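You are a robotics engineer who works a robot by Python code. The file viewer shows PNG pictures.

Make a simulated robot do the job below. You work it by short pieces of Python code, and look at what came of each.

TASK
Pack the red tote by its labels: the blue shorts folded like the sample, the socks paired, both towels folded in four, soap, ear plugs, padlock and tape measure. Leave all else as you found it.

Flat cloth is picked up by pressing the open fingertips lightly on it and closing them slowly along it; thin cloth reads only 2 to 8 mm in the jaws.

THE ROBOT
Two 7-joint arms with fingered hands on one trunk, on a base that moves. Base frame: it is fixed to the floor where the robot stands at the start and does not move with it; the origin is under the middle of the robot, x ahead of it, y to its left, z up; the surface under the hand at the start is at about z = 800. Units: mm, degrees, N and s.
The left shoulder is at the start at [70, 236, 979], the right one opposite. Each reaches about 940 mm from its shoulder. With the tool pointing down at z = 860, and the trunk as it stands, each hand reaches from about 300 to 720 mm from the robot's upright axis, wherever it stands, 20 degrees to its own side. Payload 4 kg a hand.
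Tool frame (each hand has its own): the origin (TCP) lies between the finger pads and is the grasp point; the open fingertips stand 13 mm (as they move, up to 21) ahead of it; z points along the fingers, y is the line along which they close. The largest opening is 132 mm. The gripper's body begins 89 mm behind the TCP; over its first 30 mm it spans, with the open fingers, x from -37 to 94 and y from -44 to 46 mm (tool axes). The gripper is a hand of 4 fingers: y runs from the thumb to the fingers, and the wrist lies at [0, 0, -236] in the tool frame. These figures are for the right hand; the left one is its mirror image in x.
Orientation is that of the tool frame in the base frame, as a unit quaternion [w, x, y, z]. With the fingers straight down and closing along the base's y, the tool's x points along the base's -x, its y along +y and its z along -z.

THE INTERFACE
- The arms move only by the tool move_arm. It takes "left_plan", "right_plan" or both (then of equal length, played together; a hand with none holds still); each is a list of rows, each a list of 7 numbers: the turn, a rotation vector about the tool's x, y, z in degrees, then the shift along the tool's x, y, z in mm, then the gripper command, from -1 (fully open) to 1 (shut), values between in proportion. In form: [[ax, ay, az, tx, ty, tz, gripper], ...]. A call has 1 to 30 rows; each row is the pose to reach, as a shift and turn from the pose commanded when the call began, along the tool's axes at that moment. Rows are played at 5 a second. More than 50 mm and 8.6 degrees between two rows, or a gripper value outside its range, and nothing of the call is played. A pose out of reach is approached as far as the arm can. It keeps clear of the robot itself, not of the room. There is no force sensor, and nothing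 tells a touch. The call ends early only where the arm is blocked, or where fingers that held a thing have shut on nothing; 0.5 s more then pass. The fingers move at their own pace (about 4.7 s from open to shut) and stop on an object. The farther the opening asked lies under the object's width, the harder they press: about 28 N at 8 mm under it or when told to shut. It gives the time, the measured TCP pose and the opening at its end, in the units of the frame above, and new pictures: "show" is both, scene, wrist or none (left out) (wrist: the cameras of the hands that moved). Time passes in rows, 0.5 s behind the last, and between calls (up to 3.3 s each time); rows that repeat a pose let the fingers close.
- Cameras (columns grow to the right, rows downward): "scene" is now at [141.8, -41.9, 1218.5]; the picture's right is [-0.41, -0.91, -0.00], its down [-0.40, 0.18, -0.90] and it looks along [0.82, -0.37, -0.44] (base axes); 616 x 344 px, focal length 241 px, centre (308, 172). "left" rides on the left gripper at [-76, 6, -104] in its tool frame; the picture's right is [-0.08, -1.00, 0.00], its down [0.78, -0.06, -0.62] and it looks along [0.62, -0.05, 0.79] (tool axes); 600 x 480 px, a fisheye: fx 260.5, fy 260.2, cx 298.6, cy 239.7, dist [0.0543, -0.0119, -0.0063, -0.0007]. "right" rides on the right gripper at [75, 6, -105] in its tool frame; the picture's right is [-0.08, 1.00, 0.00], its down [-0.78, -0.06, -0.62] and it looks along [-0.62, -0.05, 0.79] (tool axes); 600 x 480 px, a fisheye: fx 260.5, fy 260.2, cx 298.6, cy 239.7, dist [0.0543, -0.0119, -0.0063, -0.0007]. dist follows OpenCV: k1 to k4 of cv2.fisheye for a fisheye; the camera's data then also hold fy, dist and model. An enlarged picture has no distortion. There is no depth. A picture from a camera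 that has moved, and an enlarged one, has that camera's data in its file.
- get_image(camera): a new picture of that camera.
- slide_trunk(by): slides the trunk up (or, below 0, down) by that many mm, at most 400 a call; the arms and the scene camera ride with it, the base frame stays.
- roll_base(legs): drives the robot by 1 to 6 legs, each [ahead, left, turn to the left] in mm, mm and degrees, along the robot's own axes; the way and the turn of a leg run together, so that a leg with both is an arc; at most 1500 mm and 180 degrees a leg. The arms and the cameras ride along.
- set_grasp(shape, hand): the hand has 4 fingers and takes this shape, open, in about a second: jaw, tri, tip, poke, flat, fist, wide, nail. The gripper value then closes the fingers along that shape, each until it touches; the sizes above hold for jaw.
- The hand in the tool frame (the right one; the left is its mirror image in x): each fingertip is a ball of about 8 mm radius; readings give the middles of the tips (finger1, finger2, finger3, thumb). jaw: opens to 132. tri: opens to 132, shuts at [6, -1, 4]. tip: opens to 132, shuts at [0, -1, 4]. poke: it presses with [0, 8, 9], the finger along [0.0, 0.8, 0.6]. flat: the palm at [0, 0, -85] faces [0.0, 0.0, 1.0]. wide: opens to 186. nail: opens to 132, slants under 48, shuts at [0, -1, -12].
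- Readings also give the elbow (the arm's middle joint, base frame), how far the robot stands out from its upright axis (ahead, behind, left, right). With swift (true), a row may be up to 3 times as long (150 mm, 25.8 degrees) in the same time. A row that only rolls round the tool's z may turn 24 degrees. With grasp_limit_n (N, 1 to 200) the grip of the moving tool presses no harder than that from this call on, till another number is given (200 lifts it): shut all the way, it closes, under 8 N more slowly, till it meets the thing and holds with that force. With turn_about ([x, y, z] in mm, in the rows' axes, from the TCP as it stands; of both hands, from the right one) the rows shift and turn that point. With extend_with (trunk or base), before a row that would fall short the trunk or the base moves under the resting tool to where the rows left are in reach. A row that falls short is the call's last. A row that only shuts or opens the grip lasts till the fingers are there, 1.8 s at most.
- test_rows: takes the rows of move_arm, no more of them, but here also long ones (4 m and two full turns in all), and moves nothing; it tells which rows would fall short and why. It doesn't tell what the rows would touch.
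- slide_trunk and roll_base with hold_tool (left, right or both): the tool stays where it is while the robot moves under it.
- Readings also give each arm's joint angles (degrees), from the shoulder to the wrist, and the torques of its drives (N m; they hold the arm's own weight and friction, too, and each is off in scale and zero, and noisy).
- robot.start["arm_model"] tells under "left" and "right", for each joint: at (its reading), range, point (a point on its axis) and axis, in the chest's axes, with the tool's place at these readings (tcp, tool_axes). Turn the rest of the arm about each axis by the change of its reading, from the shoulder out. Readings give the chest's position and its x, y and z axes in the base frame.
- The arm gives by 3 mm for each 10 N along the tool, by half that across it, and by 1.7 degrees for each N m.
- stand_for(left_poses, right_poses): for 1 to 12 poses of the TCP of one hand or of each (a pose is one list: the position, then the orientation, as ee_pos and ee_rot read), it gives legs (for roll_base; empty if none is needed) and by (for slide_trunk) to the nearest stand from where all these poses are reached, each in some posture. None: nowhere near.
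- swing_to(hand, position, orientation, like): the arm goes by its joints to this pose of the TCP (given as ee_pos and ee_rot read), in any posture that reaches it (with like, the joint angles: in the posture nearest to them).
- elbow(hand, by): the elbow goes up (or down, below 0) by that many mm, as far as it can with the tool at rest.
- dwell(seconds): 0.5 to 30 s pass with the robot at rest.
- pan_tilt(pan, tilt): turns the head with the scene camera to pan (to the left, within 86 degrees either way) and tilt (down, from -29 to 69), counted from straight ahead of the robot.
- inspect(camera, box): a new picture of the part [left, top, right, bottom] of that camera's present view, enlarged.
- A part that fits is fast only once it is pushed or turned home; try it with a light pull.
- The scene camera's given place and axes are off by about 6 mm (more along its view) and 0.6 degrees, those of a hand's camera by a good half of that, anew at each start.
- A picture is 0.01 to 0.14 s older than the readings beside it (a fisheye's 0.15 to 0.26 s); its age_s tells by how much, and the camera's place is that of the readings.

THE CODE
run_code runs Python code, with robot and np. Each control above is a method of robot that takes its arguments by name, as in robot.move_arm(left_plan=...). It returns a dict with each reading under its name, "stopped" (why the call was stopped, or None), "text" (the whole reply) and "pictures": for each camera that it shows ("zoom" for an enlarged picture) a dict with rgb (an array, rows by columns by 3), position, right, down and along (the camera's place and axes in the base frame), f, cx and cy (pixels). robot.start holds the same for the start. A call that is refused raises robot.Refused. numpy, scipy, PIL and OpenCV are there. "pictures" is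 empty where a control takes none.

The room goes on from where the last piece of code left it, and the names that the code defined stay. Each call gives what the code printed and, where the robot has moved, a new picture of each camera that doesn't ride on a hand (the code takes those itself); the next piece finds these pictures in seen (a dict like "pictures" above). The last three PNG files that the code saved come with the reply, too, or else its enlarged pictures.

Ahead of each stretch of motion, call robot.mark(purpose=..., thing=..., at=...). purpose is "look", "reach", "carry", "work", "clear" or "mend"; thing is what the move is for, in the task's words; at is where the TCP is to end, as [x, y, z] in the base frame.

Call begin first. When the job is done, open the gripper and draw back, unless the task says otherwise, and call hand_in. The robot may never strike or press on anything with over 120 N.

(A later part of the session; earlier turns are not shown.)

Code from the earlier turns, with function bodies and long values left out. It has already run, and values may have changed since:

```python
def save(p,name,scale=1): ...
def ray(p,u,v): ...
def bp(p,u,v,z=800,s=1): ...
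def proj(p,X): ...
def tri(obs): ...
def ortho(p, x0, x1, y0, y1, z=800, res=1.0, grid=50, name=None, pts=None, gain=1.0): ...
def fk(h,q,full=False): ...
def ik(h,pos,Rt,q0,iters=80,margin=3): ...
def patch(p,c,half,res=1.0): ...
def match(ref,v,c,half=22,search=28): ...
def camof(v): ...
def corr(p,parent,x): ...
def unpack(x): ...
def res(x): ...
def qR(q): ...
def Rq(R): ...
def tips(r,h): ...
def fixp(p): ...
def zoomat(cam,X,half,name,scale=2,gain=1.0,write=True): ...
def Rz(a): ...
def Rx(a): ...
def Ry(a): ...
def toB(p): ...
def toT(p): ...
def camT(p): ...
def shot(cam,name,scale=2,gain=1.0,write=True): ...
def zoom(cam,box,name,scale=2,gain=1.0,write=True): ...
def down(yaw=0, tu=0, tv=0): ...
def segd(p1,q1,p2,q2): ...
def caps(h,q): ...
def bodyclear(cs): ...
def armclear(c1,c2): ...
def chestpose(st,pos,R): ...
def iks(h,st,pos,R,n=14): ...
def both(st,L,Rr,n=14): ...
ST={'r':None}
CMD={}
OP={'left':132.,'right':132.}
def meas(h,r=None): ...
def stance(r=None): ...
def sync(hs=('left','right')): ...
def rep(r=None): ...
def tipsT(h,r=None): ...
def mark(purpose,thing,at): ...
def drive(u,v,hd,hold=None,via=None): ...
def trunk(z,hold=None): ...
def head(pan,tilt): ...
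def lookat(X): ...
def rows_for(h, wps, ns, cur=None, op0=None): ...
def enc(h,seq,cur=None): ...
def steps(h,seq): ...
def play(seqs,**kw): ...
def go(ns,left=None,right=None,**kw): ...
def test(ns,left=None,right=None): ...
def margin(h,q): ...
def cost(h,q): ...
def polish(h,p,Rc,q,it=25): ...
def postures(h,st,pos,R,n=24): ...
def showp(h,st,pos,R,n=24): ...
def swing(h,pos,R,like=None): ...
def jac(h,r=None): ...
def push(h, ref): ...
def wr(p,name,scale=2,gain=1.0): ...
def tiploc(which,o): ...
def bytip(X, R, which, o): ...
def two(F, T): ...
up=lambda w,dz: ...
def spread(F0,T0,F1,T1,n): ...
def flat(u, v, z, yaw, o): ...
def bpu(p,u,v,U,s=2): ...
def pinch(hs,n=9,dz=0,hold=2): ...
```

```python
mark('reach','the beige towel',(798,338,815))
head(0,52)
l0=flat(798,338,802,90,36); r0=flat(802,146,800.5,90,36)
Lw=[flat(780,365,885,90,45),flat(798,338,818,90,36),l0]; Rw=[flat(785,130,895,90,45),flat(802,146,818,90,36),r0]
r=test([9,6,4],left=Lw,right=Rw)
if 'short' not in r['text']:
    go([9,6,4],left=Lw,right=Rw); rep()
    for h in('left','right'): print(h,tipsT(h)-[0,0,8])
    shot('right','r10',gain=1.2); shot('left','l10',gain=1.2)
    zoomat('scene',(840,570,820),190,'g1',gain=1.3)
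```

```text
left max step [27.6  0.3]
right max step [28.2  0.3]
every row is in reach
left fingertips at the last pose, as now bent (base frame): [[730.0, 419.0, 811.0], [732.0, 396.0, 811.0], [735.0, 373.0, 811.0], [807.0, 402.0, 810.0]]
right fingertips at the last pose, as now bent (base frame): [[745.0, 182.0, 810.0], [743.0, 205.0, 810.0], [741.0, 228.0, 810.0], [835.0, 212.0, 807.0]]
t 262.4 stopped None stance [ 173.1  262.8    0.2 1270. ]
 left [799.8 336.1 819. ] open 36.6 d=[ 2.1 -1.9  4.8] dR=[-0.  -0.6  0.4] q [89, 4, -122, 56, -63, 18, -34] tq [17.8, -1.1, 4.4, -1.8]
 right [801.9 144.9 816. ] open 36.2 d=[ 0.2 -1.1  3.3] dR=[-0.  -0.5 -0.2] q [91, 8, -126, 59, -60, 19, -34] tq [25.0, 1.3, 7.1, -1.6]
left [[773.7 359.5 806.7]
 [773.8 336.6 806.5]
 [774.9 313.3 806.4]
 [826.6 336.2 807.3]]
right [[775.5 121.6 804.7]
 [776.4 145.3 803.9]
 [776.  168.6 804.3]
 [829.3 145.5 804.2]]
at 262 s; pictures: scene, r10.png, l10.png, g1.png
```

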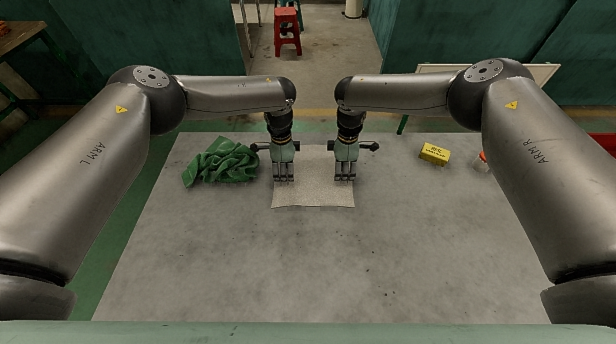

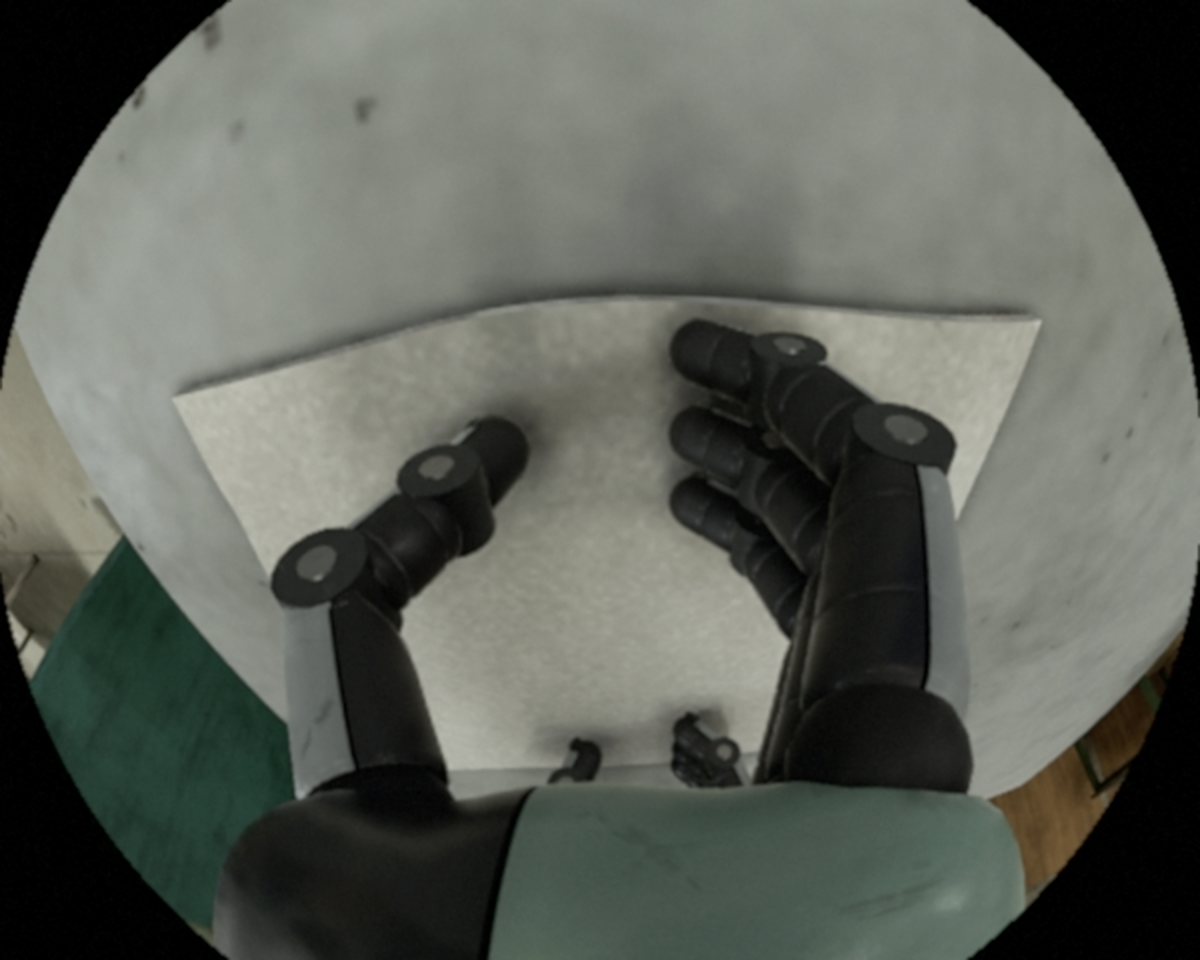

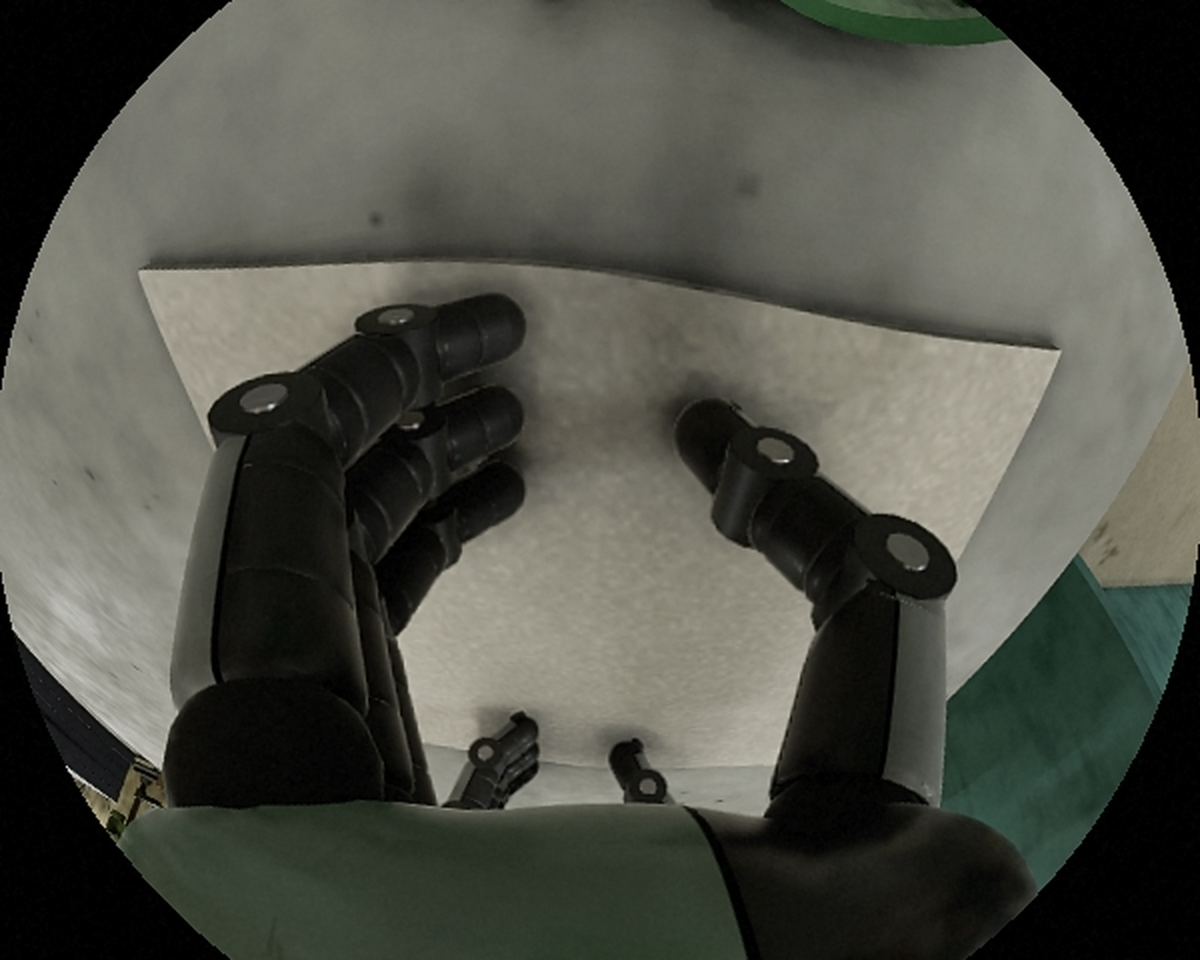

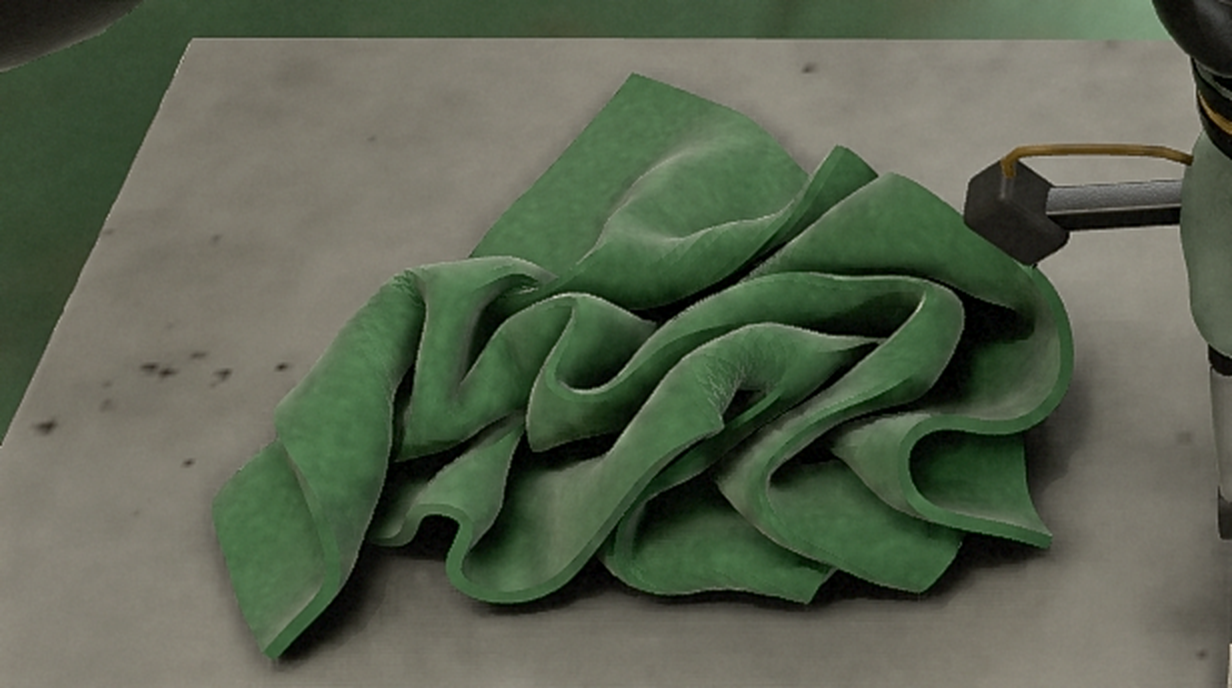

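```python
mark('work','the beige towel',(660,338,832))
go([9,3],left=[(CMD['left'][0]+[0,0,1],down(90),0),(None,None,0)],right=[(CMD['right'][0],down(90),0),(None,None,0)]); rep()
go(12,left=[((800,338,948),down(90))],right=[((802,146,948),down(90))]); rep()
shot('scene','s24',gain=1.2); shot('right','r10',gain=1.2); shot('left','l10',gain=1.2)
```

```text
t 264.9 stopped None stance [ 173.1  262.8    0.2 1269.6]
 left [798.9 335.8 818.5] open 8.4 d=[ 1.1 -2.2  3.3] dR=[-0.1  0.2 -0. ] q [90, 5, -121, 59, -62, 15, -32] tq [19.5, -0.4, 4.4, -2.0]
 right [802.  145.9 815.3] open 8.6 d=[ 0.3 -0.1  2.6] dR=[ 0.2 -0.1 -0. ] q [91, 10, -125, 63, -59, 16, -33] tq [25.5, 1.3, 6.5, -2.3]
STOPPED stopped in row 7 (right hand): the held thing left the tool; the commanded pose is now the measured one
t: 266.5
left_ee_pos: [770.6, 398.0, 886.4]
left_ee_rot: [0.001, 0.734, -0.679, -0.001]
left_opening: 5.4
left_shape: jaw
left_fingertips: [[-22.3, 1.9, 2.2], [0.7, 15.8, 5.8], [22.7, 2.0, 2.3], [0.0, -5.3, 0.8]]
left_joint angles: [97.2, 7.7, -119.8, 65.9, -66.1, 18.0, -29.8]
left_joint torques: [22.78, -0.33, 6.62, -3.06, -0.17, -0.12, 0.02]
left_elbow: [549.1, 559.0, 1299.0]
right_ee_pos: [787.4, 206.2, 884.8]
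right_ee_rot: [-0.002, 0.734, -0.68, -0.001]
right_opening: 0.0
right_shape: jaw
right_fingertips: [[23.1, 1.9, 4.4], [0.2, 8.8, 7.0], [-23.0, 1.7, 5.1], [0.4, -4.6, 2.3]]
right_joint
t 266.5 stopped stopped in row 7 (right hand): the held thing left the tool; the commanded pose is now the measured one stance [ 173.   262.8    0.2 1269.9]
 left [799.5 336.3 886.4] open 5.4 d=[0. 0. 0.] dR=[0. 0. 0.] q [97, 8, -120, 66, -66, 18, -30] tq [22.8, -0.3, 6.6, -3.1]
 right [801.2 143.8 884.8] open 0.0 d=[0. 0. 0.] dR=[0. 0. 0.] q [98, 13, -122, 70, -64, 17, -31] tq [28.4, 0.5, 9.4, -2.6]
at 267 s; pictures: scene, s24.png, r10.png, l10.png
```

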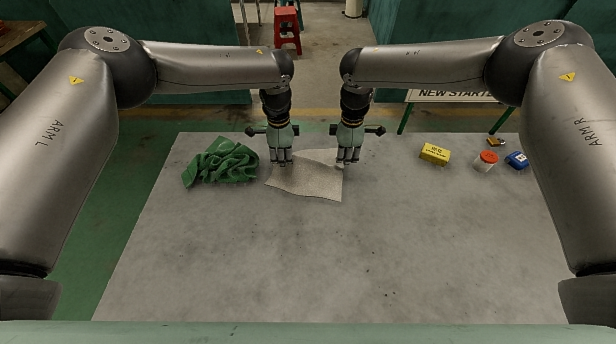

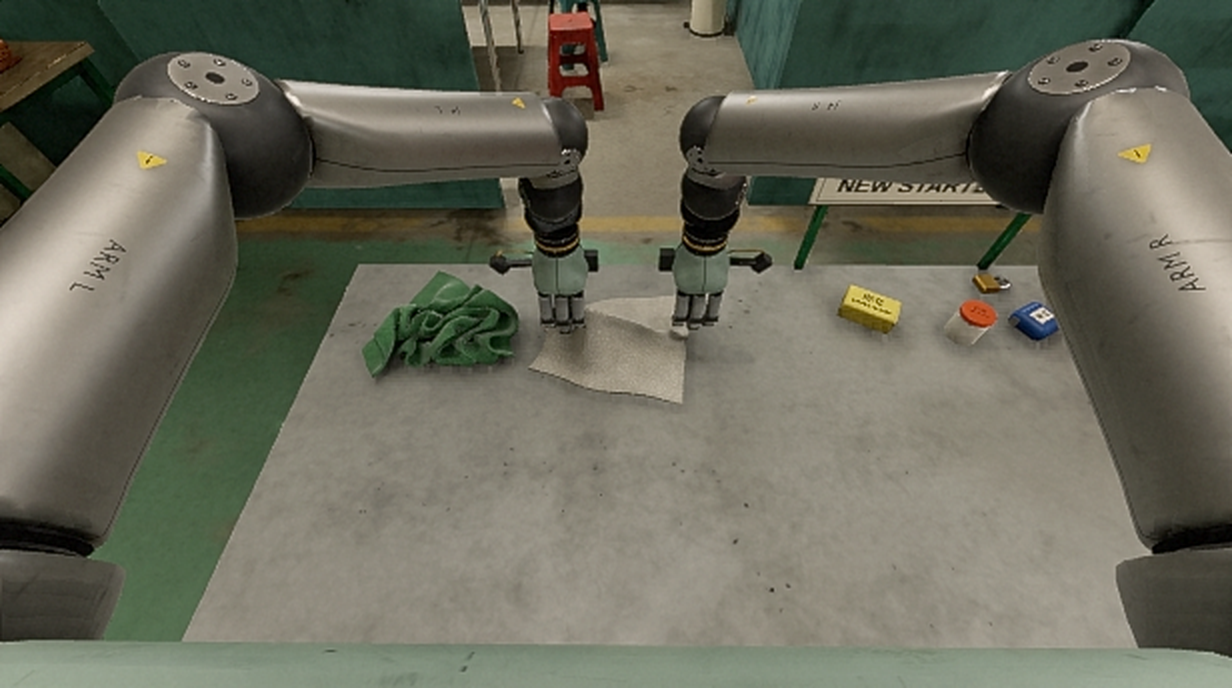

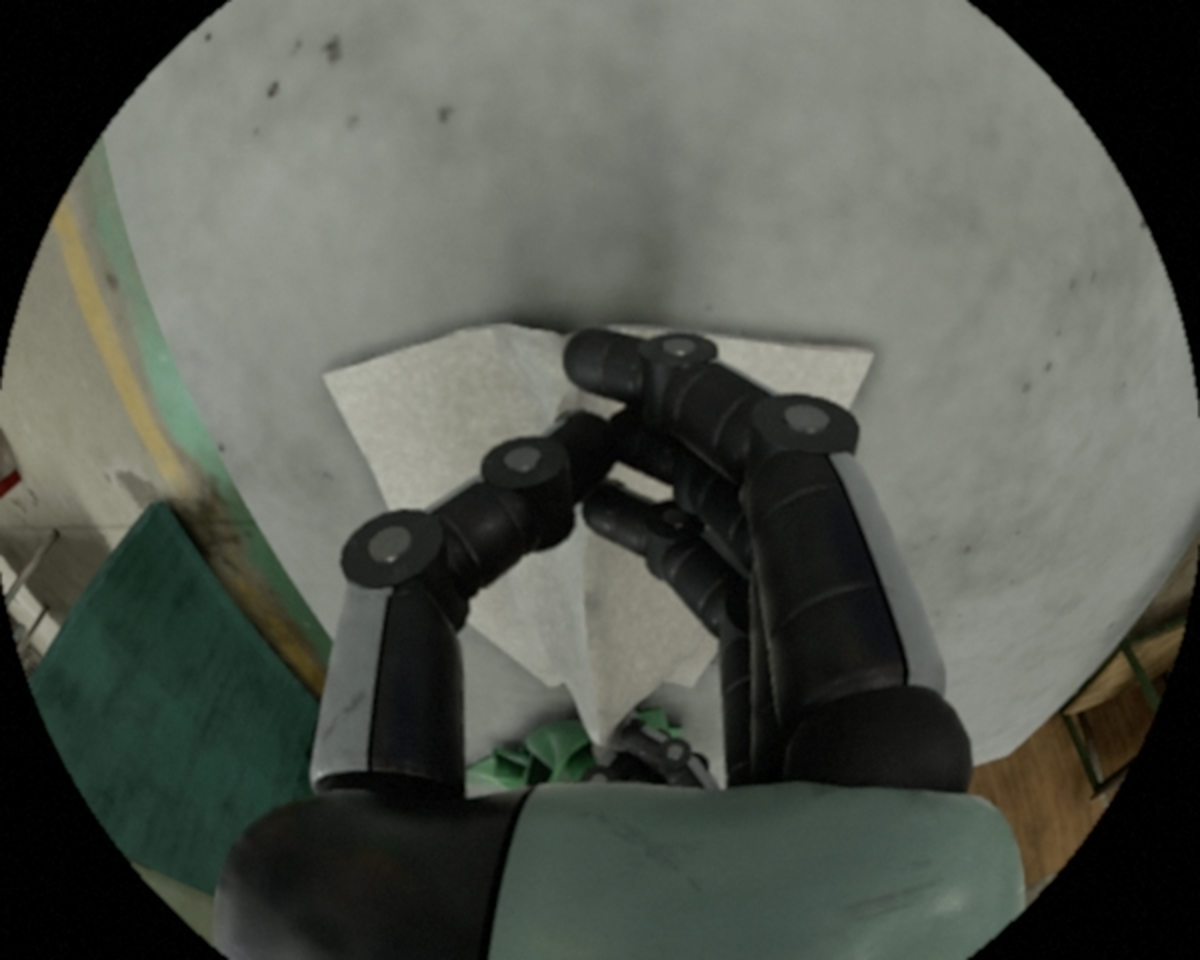

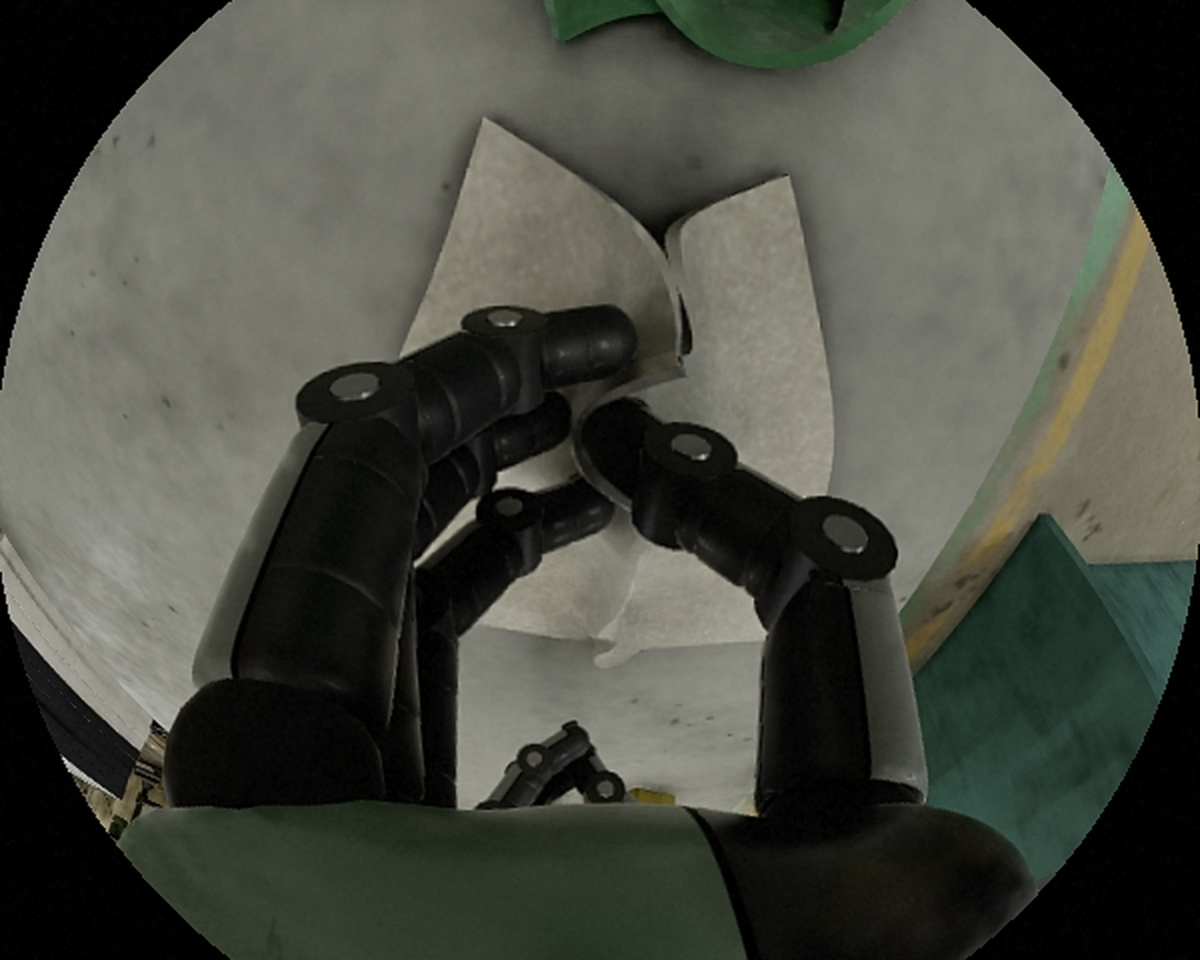

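```python
mark('mend','the beige towel',(802,160,815))
OP['left']=0; OP['right']=0
go(12,left=[((799.5,334,824),down(90),0)],right=[((800,135,880),down(90),60)]); rep()
shot('right','r10',gain=1.2); ortho('r10',640,960,60,400,z=805,res=0.5,name='oa',gain=1.1)
zoomat('scene',(800,250,805),200,'za',gain=1.1)
```

```text
t 270.2 stopped None stance [ 173.1  262.8    0.2 1269.9]
 left [799.7 333.6 824.6] open 1.6 d=[ 0.2 -0.4  0.6] dR=[ 0.   0.2 -0. ] q [91, 5, -122, 60, -62, 16, -31] tq [22.2, 0.4, 5.7, -2.5]
 right [800.4 136.  879.7] open 58.8 d=[ 0.4  1.  -0.3] dR=[ 0.2 -0.1 -0. ] q [98, 14, -122, 70, -64, 17, -32] tq [28.5, 1.6, 9.3, -2.4]
at 270 s; pictures: scene, r10.png, oa.png, za.png
```

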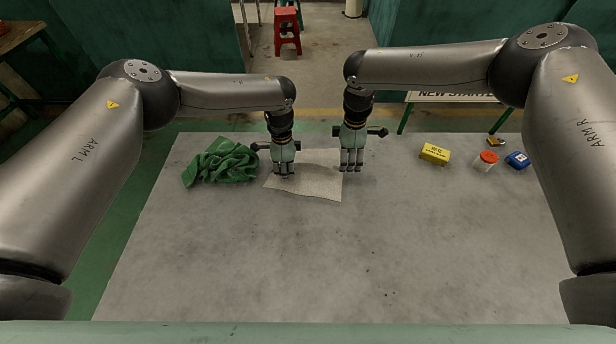

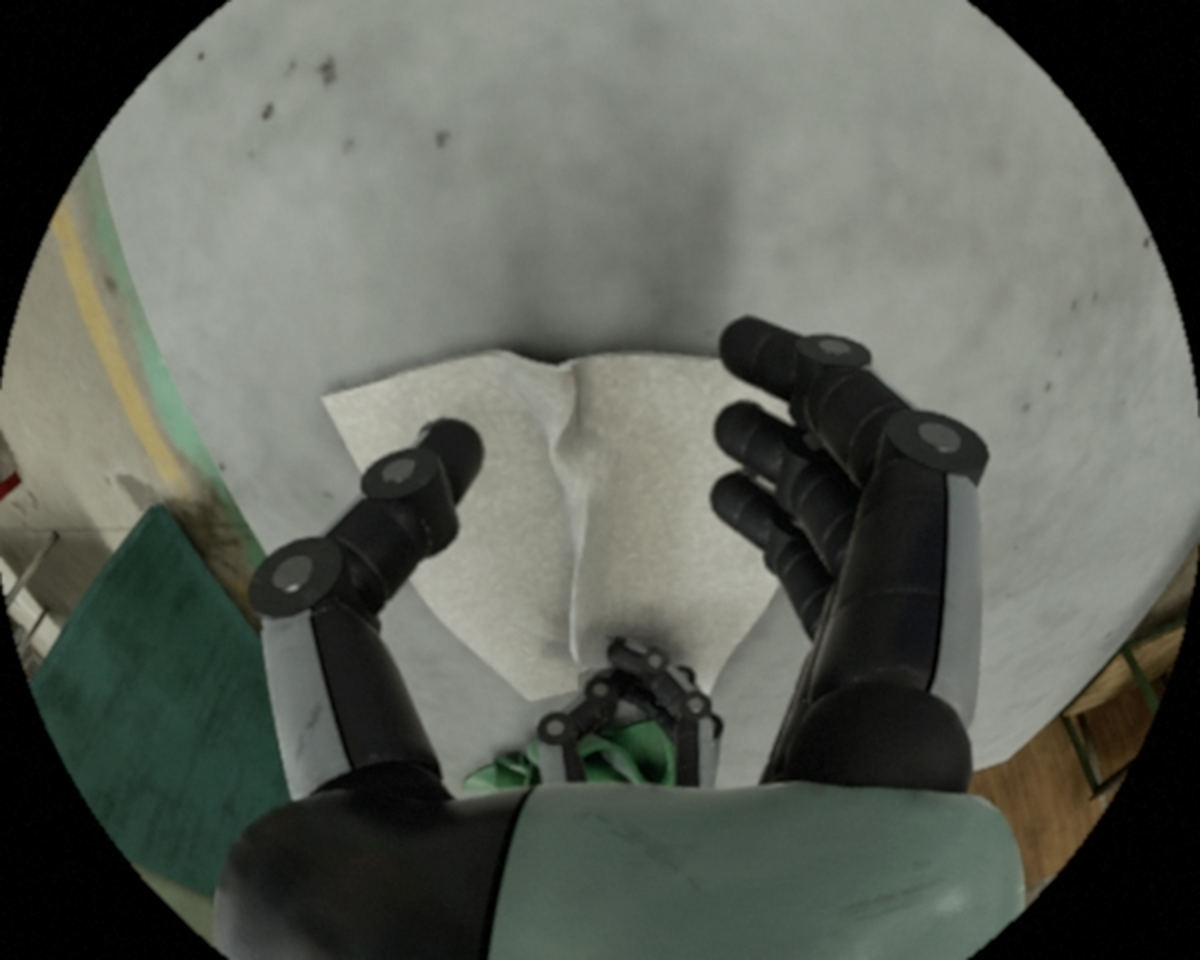

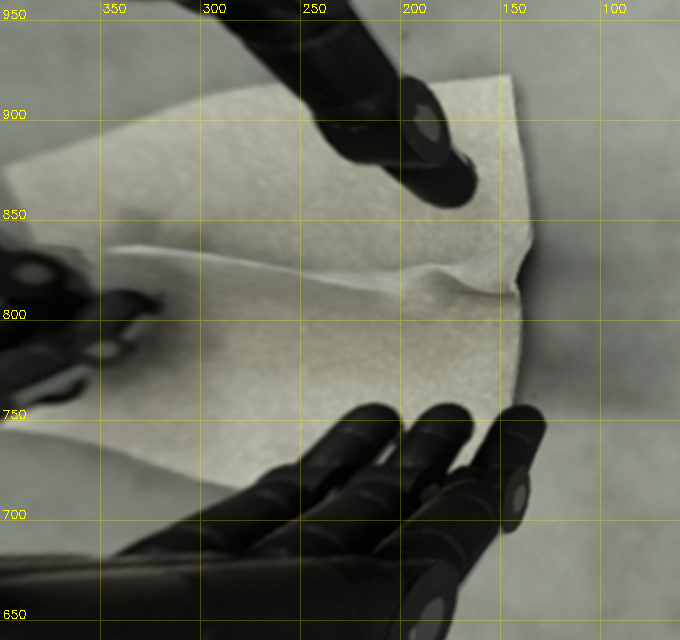

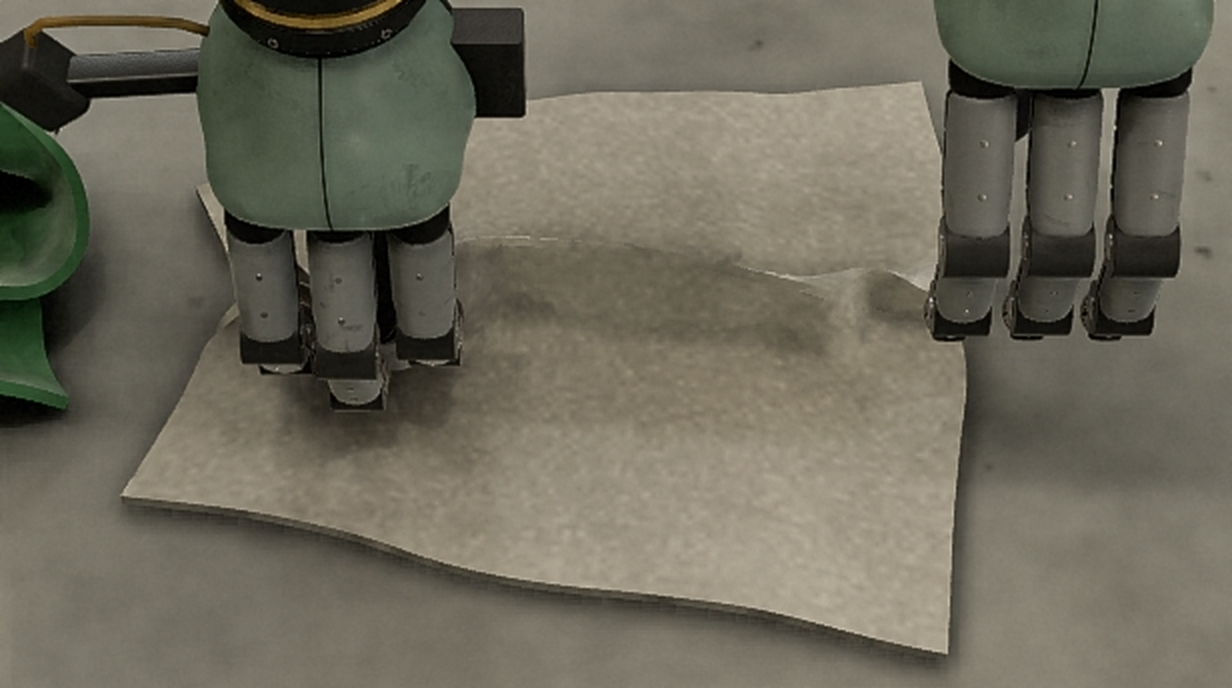

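```python
a=bp('za',947,652,805,2); b=bp('za',921,83,805,2); print(a,b,bp('za',122,497,805,2),bp('za',197,188,805,2),ST['r']['left_fingertips'])
um=(a[0]+b[0])/2+4; r0=flat(um,180,800.5,90,60)
go([6,4],right=[flat(um,180,822,90,60),r0]); rep(); print(tipsT('right')-[0,0,8])
go([14,3],right=[(CMD['right'][0]+[0,0,-1],down(90),0),(None,None,0)],grasp_limit_n=15); rep(); print(ST['r']['right_fingertips'])
shot('right','r10',gain=1.2); shot('left','l10',gain=1.2)
```

```text
[687.5 154.8 805. ] [918.5 146.2 805. ] [742.  408.1 805. ] [868.8 397.5 805. ] [[-23.7, -0.4, 0.4], [0.1, 16.6, 7.0], [22.7, -3.6, -0.6], [0.0, -2.6, -0.1]]
t 272.7 stopped None stance [ 173.   262.8    0.1 1270.2]
 left [799.4 333.8 824.8] open 1.6 d=[-0.1 -0.2  0.8] dR=[ 0.   0.2 -0. ] q [91, 5, -122, 60, -62, 16, -31] tq [21.9, -0.5, 5.6, -2.7]
 right [807.7 181.4 815.9] open 59.2 d=[1.  1.4 3.2] dR=[ 0.2 -0.4 -0. ] q [89, 3, -124, 54, -61, 20, -34] tq [23.9, 1.4, 6.0, -2.2]
[[769.8 158.6 803.1]
 [768.5 181.6 803.3]
 [770.1 205.2 802.7]
 [846.2 181.1 803.2]]
t 276.3 stopped None stance [ 173.   262.8    0.2 1270. ]
 left [799.4 333.8 824.8] open 1.6 d=[-0.1 -0.2  0.8] dR=[ 0.   0.2 -0. ] q [91, 5, -122, 60, -62, 16, -31] tq [22.3, -0.0, 5.8, -2.2]
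 right [807.4 181.5 814.8] open 11.0 d=[0.7 1.5 3.1] dR=[ 0.   0.2 -0. ] q [90, 4, -124, 56, -61, 18, -33] tq [25.6, 1.1, 6.5, -3.0]
[[22.9, 9.3, 3.3], [0.4, 15.0, 4.5], [-23.1, 9.7, 2.9], [0.6, -6.1, 1.1]]
at 276 s; pictures: scene, r10.png, l10.png
```

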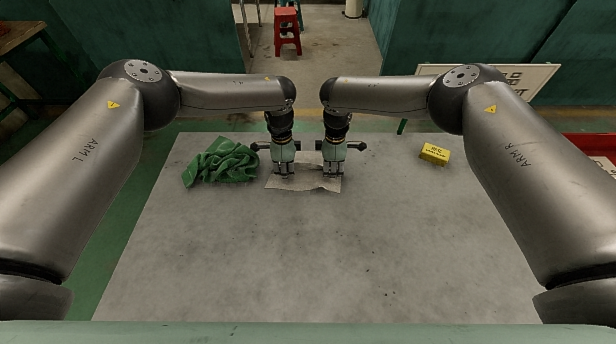

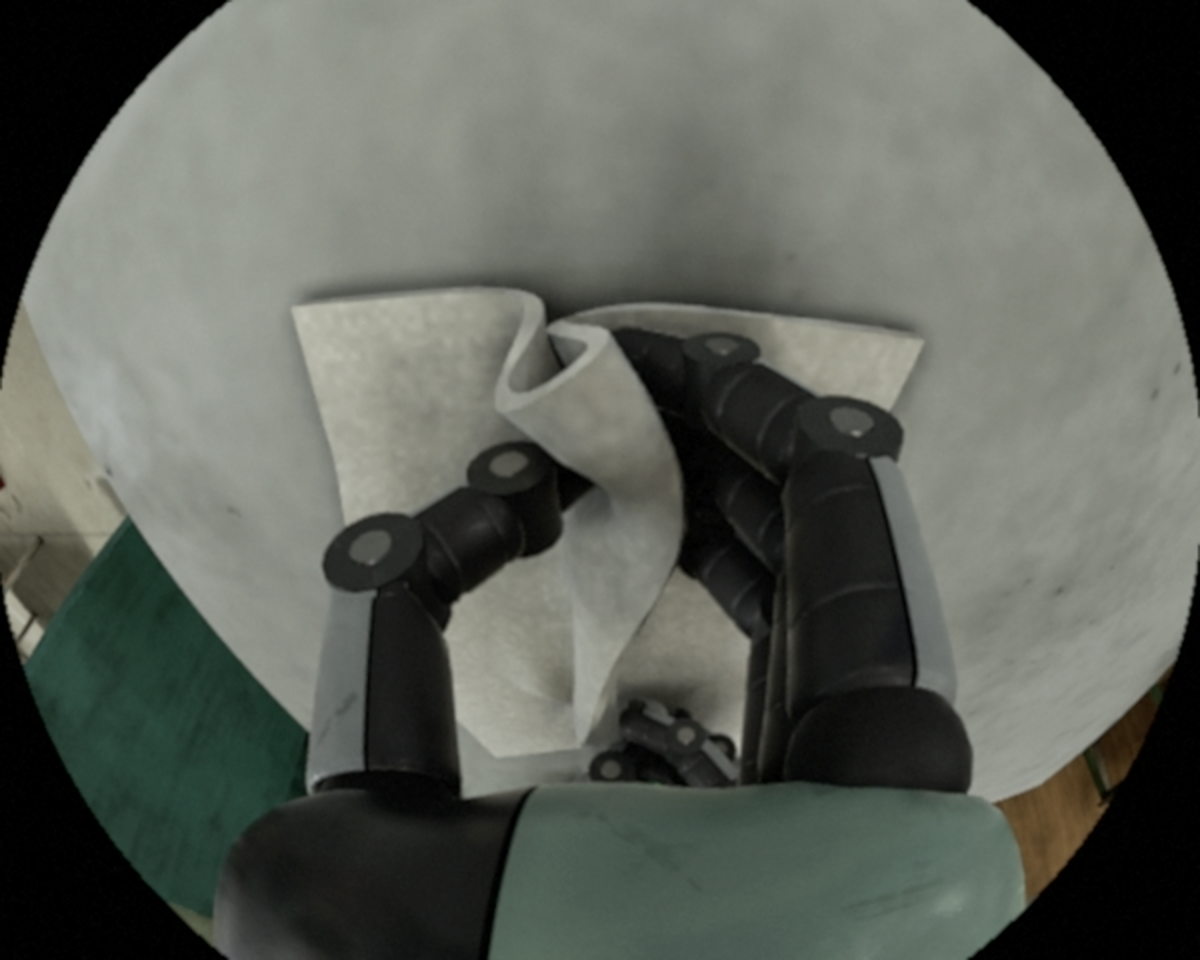

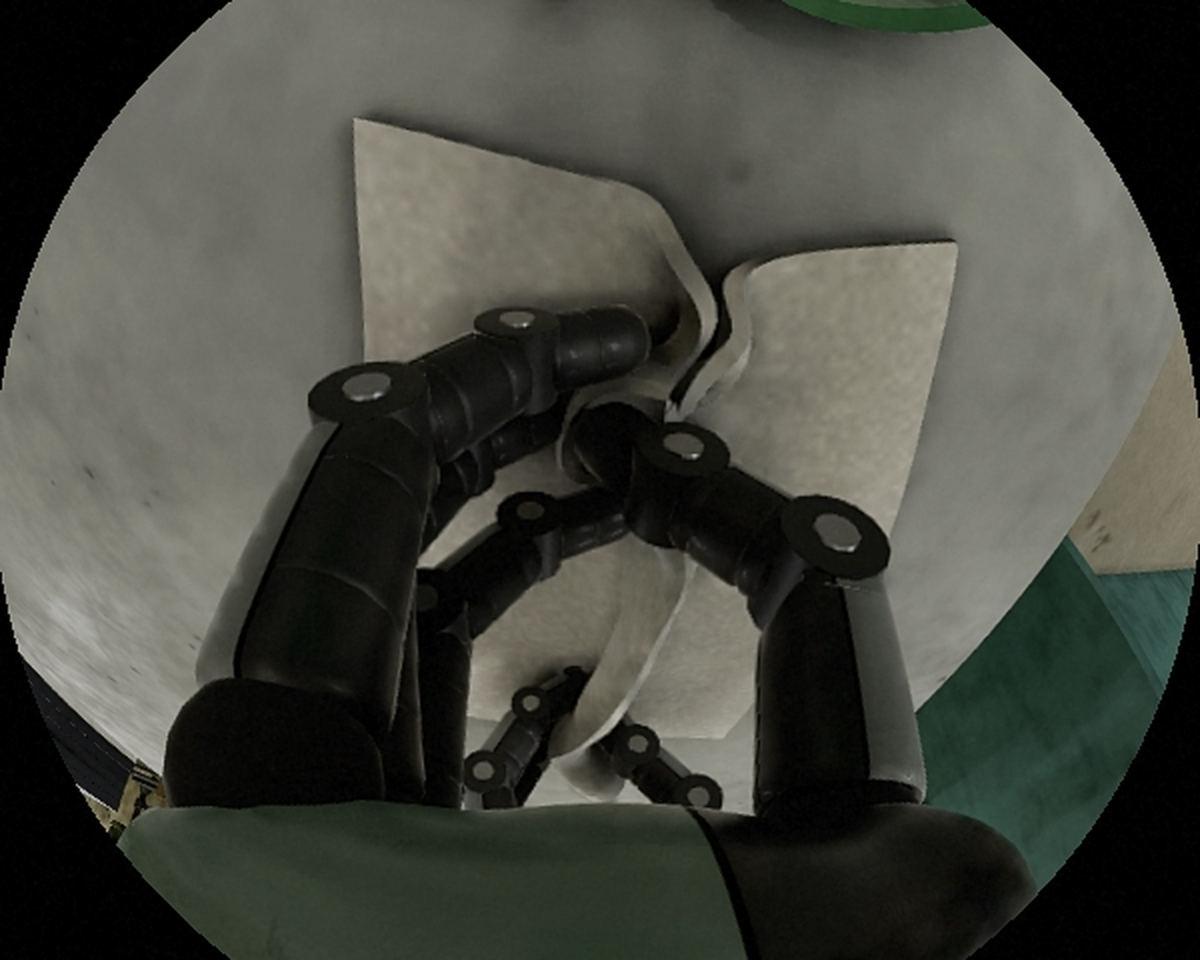

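```python
mark('work','the beige towel',(680,336,832))
go(13,left=[((800,337,935),down(90))],right=[((802,176,915),down(90))]); rep()
for h in('left','right'): print(ST['r'][h+'_fingertips'])
zoomat('scene',(800,250,860),200,'za',gain=1.1); shot('right','r10',gain=1.2); shot('left','l10',gain=1.2)
```

```text
t 280.0 stopped None stance [ 173.1  262.8    0.2 1269.9]
 left [799.6 337.8 935. ] open 1.2 d=[-0.4  0.8 -0. ] dR=[ 0.   0.3 -0. ] q [102, 9, -117, 68, -71, 20, -30] tq [23.8, 1.1, 7.1, -2.8]
 right [802.3 177.9 915. ] open 8.2 d=[ 0.3  1.9 -0. ] dR=[0.  0.2 0.1] q [100, 9, -119, 67, -68, 19, -30] tq [29.0, 1.5, 8.8, -2.6]
[[-23.1, -1.1, 0.7], [0.1, 16.6, 7.0], [22.7, -3.6, -0.6], [0.0, -2.6, -0.1]]
[[22.5, 8.1, 3.2], [0.4, 14.5, 4.8], [-22.5, 6.9, 3.6], [0.0, -4.8, 0.5]]
at 281 s; pictures: scene, za.png, r10.png, l10.png
```

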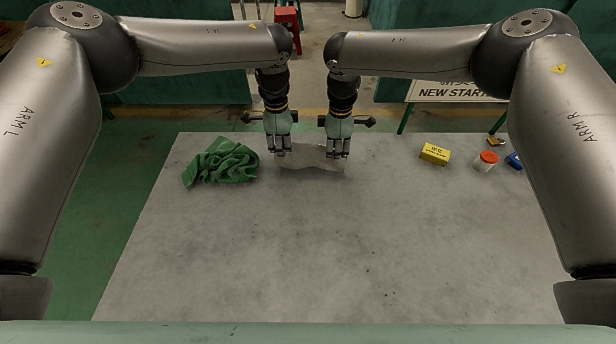

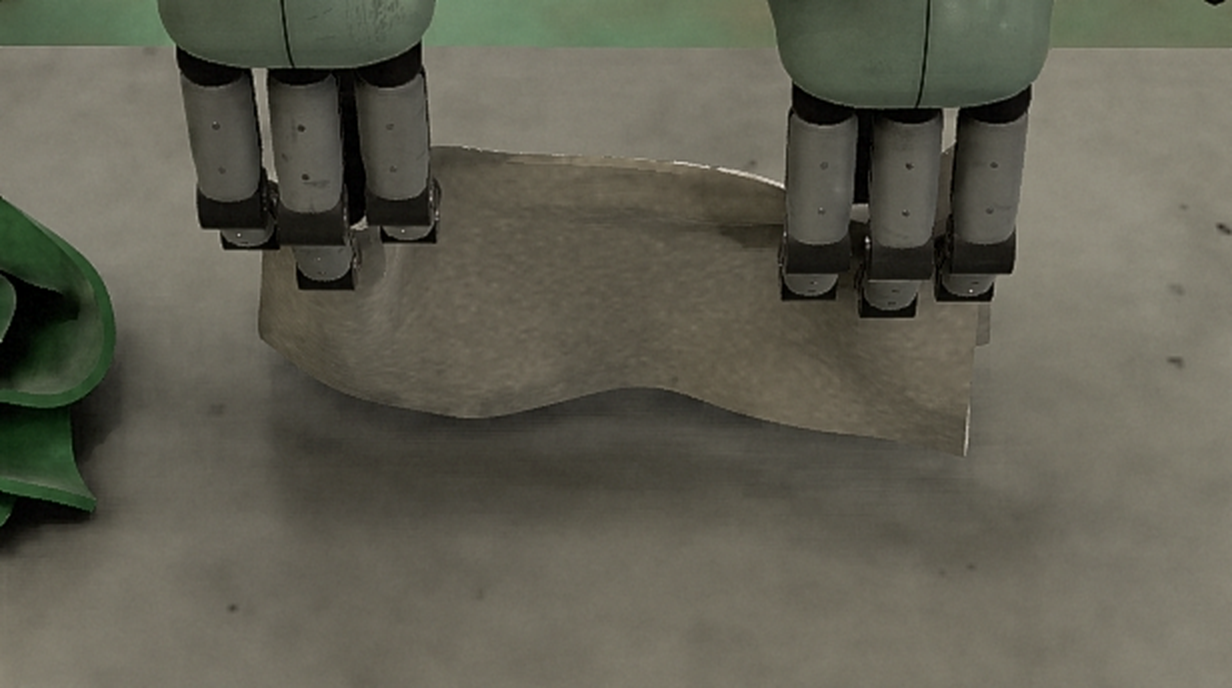

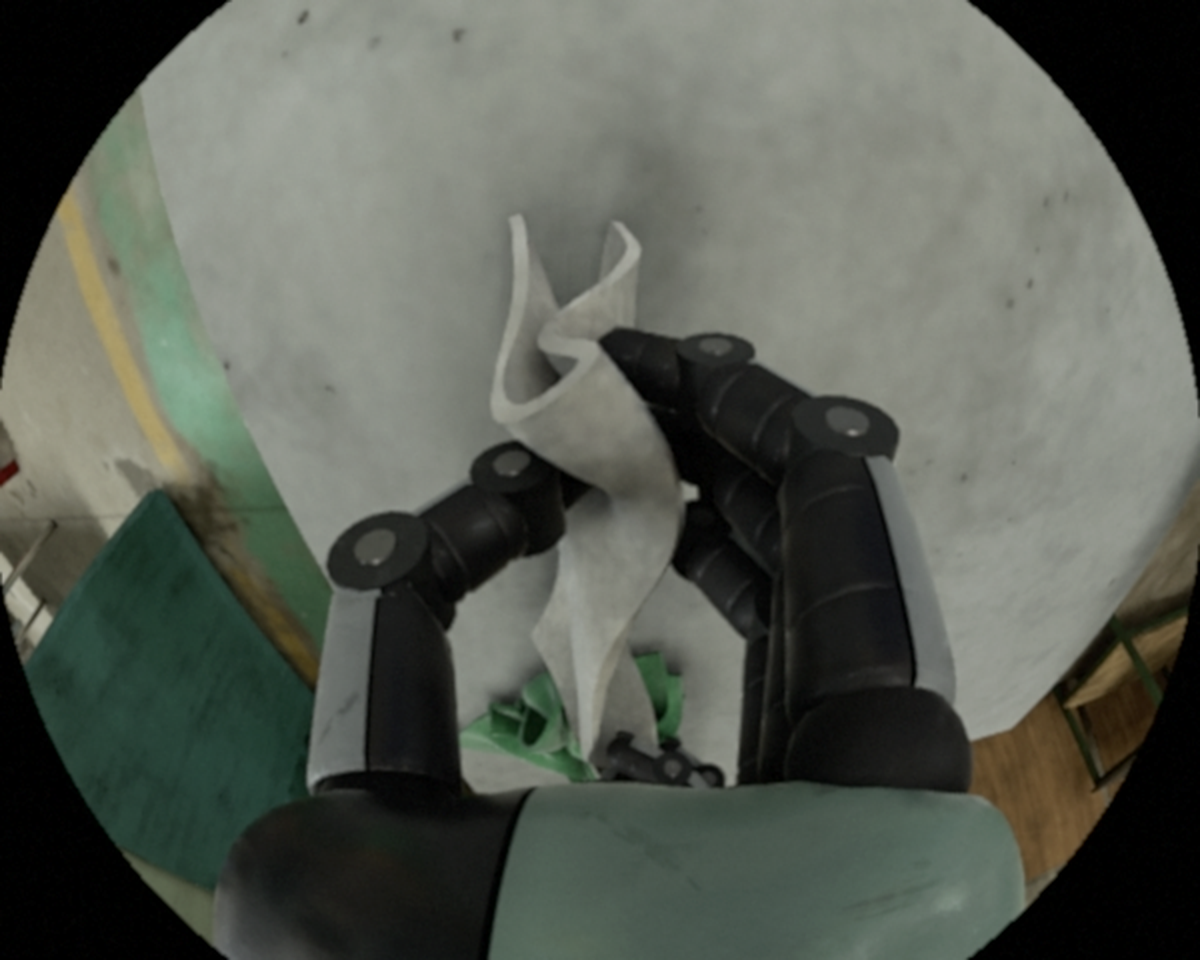

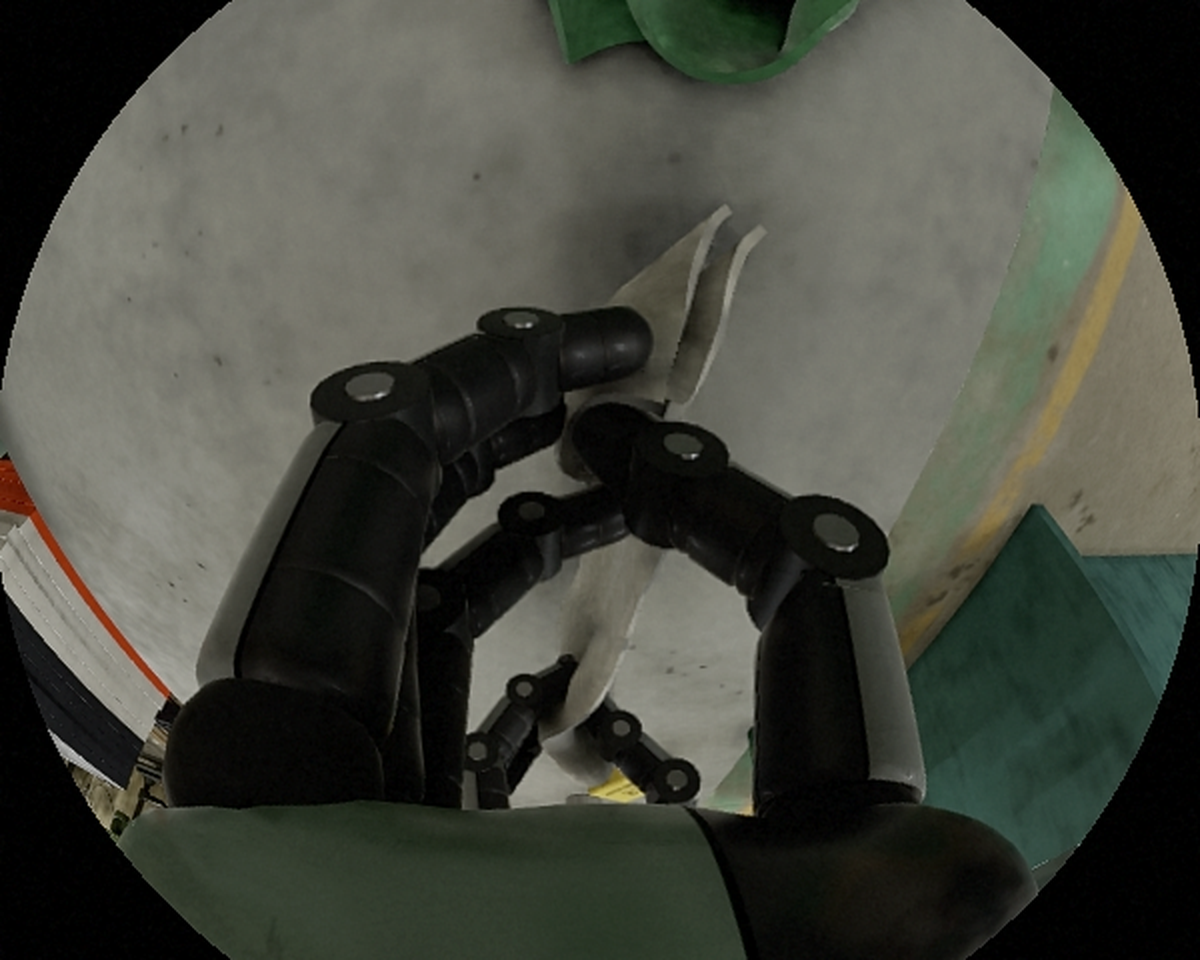

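```python
Lw=[((775,338,914),down(90,tu=8)),((735,338,884),down(90,tu=20)),((690,338,852),down(90,tu=33)),((650,338,832),down(90,tu=42))]
Rw=[((779,174,895),down(90,tu=8)),((743,172,871),down(90,tu=20)),((704,170,846),down(90,tu=33)),((668,168,830),down(90,tu=42))]
r=test([5,5,5,6],left=Lw,right=Rw)
if 'short' not in r['text']:
    go([5,5,5,6],left=Lw,right=Rw); rep()
    zoomat('scene',(700,250,810),200,'za',gain=1.1); shot('right','r10',gain=1.2); shot('left','l10',gain=1.2)
```

```text
left max step [11.7  2.8]
right max step [9.8 2.8]
every row is in reach
left fingertips at the last pose, as now bent (base frame): [[621.0, 412.0, 832.0], [614.0, 388.0, 816.0], [626.0, 366.0, 835.0], [624.0, 389.0, 834.0]]
right fingertips at the last pose, as now bent (base frame): [[651.0, 197.0, 822.0], [646.0, 220.0, 816.0], [648.0, 243.0, 823.0], [657.0, 221.0, 833.0]]
t 285.3 stopped None stance [ 173.1  262.8    0.2 1269.3]
 left [650.  338.3 831.5] open 0.6 d=[-0.   0.3 -0.5] dR=[ 0.  -0.1 -0.2] q [88, 9, -128, 119, -76, -60, 29] tq [16.5, 0.4, 5.4, 1.0]
 right [669.  169.4 830.5] open 5.4 d=[1.  1.4 0.5] dR=[ 0.  -0.2  0.1] q [86, 16, -126, 118, -69, -61, 15] tq [20.8, 0.9, 7.5, 0.2]
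at 285 s; pictures: scene, za.png, r10.png, l10.png
```

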